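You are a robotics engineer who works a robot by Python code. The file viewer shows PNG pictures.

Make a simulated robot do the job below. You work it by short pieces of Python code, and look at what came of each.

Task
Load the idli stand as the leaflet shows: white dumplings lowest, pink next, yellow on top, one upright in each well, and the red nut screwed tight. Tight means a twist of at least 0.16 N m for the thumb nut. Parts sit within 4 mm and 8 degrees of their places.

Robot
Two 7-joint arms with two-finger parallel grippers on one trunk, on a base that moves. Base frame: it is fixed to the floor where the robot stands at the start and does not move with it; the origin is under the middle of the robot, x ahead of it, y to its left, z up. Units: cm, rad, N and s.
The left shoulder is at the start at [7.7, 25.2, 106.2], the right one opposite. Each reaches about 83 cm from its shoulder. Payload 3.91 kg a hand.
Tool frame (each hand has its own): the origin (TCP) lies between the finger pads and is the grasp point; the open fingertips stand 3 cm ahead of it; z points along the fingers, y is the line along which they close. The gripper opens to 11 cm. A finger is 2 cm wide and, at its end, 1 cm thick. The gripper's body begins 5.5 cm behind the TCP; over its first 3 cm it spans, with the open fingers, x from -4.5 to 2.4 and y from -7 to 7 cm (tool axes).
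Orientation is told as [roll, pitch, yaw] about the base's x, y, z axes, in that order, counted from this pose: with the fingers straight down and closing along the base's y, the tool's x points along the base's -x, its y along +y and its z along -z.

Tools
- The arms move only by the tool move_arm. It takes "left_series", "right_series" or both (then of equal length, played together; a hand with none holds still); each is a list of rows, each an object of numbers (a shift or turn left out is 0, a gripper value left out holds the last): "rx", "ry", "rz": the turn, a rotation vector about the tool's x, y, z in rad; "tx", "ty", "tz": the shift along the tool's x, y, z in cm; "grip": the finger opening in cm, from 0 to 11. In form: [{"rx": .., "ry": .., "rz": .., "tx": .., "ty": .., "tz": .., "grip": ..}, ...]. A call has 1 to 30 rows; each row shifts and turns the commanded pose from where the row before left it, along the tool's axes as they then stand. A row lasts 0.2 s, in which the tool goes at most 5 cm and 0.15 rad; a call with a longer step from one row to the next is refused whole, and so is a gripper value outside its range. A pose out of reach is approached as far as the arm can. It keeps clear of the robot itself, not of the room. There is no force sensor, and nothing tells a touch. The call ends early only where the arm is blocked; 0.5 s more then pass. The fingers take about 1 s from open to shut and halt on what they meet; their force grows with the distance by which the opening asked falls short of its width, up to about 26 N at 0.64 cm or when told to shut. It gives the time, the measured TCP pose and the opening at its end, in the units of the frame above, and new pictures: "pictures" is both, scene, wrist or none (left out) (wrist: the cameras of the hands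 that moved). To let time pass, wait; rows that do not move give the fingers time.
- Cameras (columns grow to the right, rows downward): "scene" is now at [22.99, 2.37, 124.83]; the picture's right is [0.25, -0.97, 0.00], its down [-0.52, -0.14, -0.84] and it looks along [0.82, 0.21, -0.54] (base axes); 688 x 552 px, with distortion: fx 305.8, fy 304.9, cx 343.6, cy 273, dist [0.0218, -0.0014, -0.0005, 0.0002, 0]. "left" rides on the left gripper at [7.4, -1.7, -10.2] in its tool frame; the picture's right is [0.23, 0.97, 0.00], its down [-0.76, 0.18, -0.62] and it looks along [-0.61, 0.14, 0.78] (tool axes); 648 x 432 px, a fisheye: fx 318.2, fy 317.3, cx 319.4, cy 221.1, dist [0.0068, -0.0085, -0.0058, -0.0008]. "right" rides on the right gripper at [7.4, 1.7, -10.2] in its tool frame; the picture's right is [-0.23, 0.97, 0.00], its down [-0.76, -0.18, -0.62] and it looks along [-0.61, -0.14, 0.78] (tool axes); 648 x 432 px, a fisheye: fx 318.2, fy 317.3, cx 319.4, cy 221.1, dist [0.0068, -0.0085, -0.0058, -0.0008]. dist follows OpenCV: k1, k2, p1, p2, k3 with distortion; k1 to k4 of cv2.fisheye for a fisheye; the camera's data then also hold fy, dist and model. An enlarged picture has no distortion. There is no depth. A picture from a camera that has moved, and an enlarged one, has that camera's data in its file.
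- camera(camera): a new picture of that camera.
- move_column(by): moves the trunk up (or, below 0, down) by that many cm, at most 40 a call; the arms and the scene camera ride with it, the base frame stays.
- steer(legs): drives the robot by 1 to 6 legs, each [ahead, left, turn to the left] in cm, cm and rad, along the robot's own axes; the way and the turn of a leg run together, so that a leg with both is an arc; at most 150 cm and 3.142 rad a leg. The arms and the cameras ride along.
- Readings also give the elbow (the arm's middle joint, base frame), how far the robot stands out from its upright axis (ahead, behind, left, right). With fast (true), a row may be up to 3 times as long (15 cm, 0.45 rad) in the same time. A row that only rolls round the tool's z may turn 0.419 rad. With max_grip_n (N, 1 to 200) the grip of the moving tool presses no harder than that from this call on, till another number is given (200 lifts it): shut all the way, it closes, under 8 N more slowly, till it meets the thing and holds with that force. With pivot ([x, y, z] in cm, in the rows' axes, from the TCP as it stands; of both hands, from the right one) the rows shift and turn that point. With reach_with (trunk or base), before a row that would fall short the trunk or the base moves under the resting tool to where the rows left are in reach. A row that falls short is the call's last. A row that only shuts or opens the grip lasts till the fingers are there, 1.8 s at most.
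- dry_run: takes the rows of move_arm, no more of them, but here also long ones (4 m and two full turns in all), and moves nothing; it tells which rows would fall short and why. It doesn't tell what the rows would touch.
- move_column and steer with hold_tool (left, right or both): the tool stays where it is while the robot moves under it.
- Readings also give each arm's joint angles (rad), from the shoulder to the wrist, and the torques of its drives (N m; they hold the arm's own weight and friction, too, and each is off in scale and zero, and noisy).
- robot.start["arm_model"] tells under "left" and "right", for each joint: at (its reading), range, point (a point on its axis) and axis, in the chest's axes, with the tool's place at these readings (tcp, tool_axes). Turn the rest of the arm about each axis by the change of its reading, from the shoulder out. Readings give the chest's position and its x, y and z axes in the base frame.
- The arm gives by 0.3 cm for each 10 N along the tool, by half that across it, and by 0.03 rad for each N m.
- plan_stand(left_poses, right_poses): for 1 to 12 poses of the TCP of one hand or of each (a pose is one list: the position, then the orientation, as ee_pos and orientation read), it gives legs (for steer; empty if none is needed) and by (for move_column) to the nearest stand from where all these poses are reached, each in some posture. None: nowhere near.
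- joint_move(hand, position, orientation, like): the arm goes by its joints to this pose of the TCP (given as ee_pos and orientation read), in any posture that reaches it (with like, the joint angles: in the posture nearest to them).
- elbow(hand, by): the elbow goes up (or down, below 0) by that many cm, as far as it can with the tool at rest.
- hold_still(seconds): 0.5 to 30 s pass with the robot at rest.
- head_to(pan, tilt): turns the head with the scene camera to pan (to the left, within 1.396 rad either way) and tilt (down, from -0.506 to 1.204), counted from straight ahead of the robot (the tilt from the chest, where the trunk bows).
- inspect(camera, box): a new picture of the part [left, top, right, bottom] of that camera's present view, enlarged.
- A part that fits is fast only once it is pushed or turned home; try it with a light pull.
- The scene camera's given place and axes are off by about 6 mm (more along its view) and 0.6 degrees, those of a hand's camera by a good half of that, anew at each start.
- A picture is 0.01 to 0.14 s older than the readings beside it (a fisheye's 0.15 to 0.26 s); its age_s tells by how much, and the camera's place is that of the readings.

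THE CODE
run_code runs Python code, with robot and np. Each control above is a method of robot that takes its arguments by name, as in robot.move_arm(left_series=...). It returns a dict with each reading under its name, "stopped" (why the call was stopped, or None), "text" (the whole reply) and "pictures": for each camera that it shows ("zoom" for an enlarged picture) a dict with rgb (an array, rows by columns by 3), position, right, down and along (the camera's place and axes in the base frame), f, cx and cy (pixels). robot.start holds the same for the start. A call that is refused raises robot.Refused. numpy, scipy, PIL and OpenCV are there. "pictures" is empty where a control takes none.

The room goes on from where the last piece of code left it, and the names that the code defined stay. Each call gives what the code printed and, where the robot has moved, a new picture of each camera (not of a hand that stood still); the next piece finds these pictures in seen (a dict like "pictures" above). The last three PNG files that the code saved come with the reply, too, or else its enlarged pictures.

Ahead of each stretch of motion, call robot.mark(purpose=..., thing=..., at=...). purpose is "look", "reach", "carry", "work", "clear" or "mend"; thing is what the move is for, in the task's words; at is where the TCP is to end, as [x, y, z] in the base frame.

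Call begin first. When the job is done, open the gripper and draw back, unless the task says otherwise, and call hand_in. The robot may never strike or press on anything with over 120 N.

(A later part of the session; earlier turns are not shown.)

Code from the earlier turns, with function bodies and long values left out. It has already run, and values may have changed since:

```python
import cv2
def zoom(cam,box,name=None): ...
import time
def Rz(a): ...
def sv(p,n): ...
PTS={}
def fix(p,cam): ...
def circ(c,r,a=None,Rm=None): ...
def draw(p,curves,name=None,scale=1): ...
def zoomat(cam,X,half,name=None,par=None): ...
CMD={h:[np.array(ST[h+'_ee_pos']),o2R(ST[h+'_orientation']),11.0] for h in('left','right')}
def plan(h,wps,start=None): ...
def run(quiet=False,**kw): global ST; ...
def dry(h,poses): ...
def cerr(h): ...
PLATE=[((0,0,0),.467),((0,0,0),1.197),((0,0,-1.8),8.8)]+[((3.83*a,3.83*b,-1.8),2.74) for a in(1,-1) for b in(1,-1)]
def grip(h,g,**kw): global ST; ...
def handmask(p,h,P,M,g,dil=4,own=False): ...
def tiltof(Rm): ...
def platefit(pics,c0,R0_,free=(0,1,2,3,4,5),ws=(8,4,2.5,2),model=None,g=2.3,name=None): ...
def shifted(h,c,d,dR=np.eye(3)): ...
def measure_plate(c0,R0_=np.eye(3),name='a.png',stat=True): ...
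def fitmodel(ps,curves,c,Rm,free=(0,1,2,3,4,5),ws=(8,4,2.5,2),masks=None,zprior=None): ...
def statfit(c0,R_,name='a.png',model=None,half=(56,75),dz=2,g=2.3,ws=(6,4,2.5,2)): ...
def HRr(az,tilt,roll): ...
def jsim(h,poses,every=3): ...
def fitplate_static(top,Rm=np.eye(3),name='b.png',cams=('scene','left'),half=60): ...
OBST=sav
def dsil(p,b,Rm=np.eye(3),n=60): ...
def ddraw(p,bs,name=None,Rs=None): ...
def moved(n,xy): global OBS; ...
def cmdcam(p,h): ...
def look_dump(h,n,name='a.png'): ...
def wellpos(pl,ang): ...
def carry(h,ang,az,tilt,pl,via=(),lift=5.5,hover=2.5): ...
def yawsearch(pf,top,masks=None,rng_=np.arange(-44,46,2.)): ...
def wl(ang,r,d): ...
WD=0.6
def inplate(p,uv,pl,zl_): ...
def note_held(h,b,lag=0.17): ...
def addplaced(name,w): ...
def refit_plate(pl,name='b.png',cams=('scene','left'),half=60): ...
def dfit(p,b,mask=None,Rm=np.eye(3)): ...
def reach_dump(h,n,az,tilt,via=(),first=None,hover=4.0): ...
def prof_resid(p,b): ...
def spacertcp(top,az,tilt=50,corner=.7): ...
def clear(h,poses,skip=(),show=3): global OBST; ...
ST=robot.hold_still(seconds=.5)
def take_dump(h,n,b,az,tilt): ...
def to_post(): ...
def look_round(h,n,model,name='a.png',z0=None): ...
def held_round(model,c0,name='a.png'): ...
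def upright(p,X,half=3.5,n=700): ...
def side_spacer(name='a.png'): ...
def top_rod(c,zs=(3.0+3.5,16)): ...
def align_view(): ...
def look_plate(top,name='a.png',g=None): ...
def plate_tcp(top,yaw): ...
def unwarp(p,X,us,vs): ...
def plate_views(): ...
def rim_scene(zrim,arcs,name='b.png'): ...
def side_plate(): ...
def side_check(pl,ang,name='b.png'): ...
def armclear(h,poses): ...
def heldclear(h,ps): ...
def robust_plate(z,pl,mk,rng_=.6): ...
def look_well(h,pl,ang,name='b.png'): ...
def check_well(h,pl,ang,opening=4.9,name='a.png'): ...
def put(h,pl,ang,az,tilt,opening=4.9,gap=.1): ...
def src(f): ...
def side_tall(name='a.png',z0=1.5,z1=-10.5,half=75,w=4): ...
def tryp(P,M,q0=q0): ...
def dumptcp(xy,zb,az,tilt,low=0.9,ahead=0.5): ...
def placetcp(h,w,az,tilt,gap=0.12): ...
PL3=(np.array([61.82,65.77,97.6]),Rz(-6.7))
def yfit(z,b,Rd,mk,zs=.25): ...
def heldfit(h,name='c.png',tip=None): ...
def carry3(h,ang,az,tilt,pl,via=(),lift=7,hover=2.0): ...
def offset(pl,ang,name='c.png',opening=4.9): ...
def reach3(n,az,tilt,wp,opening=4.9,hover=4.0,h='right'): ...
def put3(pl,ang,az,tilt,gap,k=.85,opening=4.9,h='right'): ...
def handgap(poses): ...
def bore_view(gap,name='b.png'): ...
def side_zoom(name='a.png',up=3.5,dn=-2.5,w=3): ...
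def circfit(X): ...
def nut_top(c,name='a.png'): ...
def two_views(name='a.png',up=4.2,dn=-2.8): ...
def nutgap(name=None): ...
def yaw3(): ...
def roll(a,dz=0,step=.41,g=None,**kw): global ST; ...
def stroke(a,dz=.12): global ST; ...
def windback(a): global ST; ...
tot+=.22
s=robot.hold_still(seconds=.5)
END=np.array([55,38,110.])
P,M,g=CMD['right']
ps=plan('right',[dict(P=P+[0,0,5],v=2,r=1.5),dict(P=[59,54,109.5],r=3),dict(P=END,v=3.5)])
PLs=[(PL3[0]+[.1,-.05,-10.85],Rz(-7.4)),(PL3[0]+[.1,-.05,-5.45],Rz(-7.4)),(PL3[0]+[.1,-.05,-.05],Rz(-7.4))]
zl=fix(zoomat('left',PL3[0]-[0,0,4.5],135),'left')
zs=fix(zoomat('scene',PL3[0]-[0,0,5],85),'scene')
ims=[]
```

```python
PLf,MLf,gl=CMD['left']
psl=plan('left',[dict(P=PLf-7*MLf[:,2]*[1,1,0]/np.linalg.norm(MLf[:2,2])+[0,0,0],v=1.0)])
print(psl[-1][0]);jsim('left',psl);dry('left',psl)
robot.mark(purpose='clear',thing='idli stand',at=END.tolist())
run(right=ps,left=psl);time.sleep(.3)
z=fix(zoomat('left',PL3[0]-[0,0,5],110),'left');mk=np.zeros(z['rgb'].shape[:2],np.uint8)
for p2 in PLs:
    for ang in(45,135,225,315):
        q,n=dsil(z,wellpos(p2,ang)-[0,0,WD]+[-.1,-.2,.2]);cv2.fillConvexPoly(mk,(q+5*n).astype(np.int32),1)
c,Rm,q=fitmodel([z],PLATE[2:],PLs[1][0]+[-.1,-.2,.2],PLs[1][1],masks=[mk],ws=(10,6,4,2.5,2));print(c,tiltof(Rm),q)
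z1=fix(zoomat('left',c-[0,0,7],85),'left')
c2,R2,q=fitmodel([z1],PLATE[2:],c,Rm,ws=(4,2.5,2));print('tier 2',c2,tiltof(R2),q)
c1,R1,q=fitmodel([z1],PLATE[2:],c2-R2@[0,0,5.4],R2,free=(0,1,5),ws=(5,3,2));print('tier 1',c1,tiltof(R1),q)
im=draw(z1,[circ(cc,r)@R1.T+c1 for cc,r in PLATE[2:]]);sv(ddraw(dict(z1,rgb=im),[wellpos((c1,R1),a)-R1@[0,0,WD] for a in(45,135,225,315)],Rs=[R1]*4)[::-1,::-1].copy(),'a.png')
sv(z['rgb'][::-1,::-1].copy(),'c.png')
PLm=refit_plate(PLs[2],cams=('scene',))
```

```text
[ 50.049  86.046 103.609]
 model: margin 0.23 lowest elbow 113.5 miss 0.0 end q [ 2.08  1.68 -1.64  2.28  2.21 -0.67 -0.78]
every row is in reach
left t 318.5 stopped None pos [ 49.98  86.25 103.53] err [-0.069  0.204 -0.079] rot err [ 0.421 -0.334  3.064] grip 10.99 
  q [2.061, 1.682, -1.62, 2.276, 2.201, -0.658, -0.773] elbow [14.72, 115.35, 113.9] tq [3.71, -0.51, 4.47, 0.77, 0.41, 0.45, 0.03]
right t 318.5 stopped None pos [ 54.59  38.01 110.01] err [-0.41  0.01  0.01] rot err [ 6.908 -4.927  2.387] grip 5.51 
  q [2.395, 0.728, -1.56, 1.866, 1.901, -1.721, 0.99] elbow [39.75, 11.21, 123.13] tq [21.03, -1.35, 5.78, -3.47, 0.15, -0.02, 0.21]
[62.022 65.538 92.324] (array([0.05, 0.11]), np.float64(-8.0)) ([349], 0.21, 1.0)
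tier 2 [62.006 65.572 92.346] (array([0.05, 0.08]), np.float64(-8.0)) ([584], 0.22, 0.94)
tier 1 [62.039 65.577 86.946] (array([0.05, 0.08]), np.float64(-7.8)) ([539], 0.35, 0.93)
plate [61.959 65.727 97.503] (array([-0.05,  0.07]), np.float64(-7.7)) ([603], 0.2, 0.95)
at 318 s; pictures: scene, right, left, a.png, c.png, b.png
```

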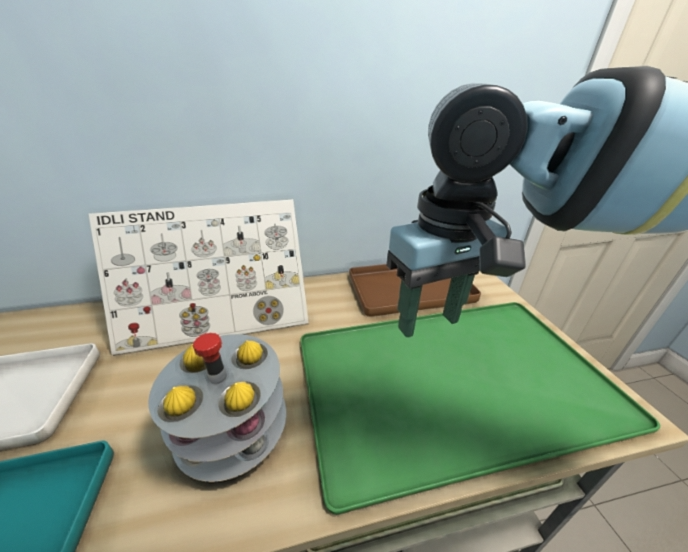

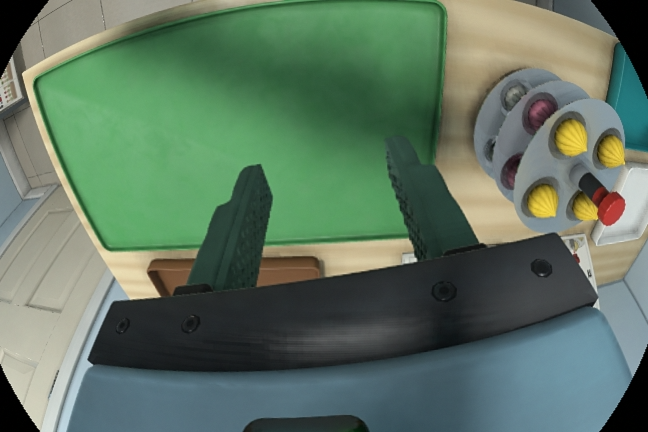

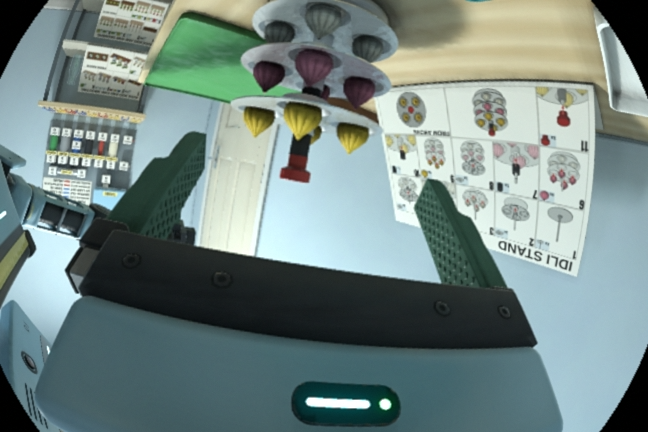

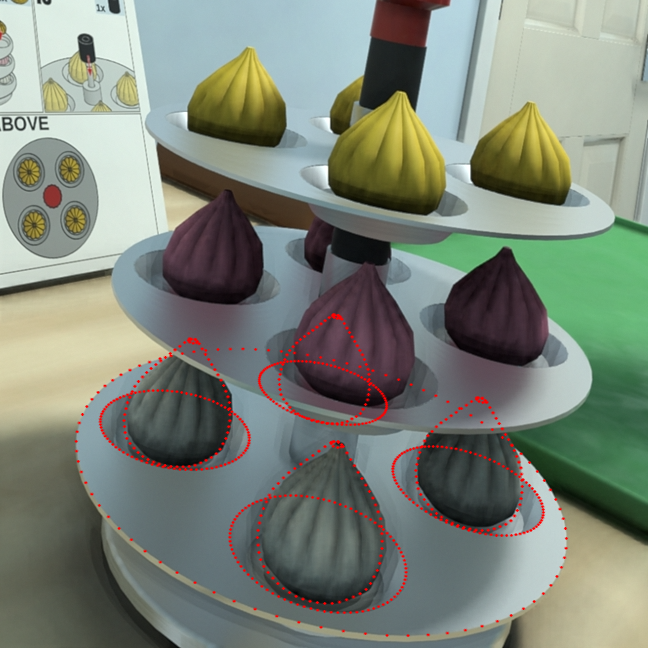

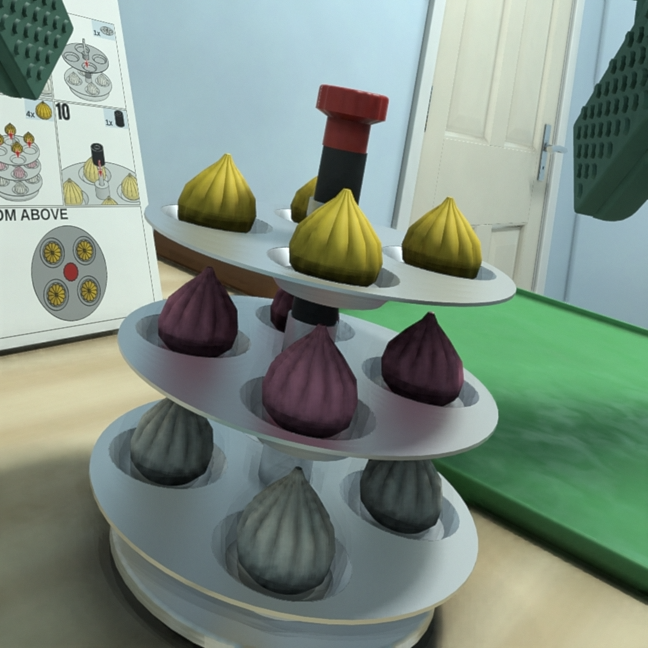

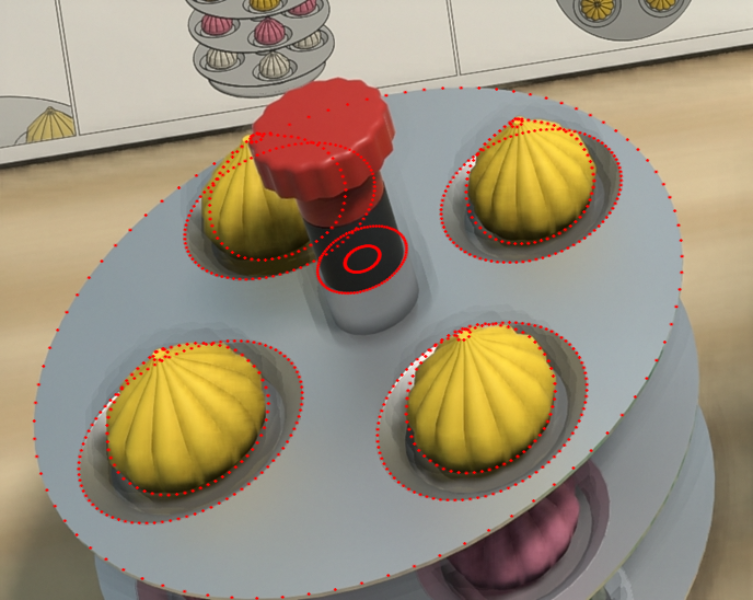

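```python
z=zoom('right',[465,55,645,245]);sv(z,'a.png')
z=zoom('right',[465,110,545,200]);z['rgb']=np.clip(255*(z['rgb']/255.)**.7,0,255).astype(np.uint8);sv(z,'b.png')
```

```text
at 318 s; pictures: a.png, b.png
```

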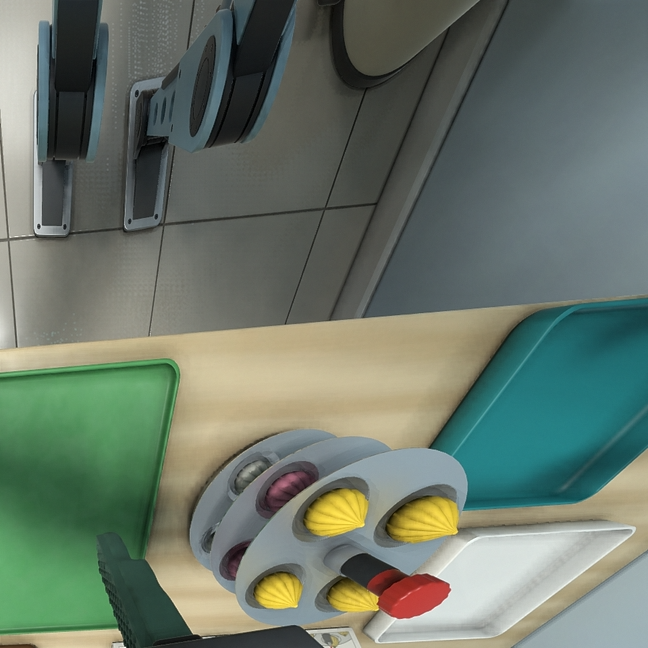

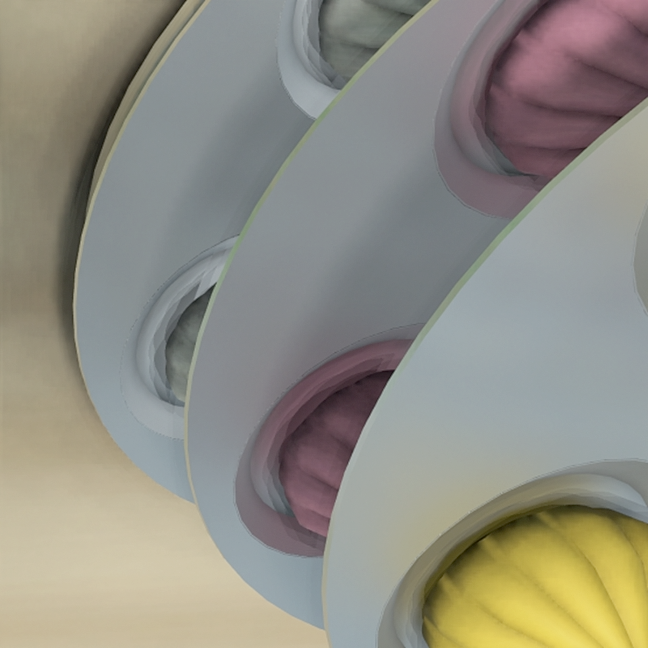

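Request:
hand_in()

```text
Handed in.
```

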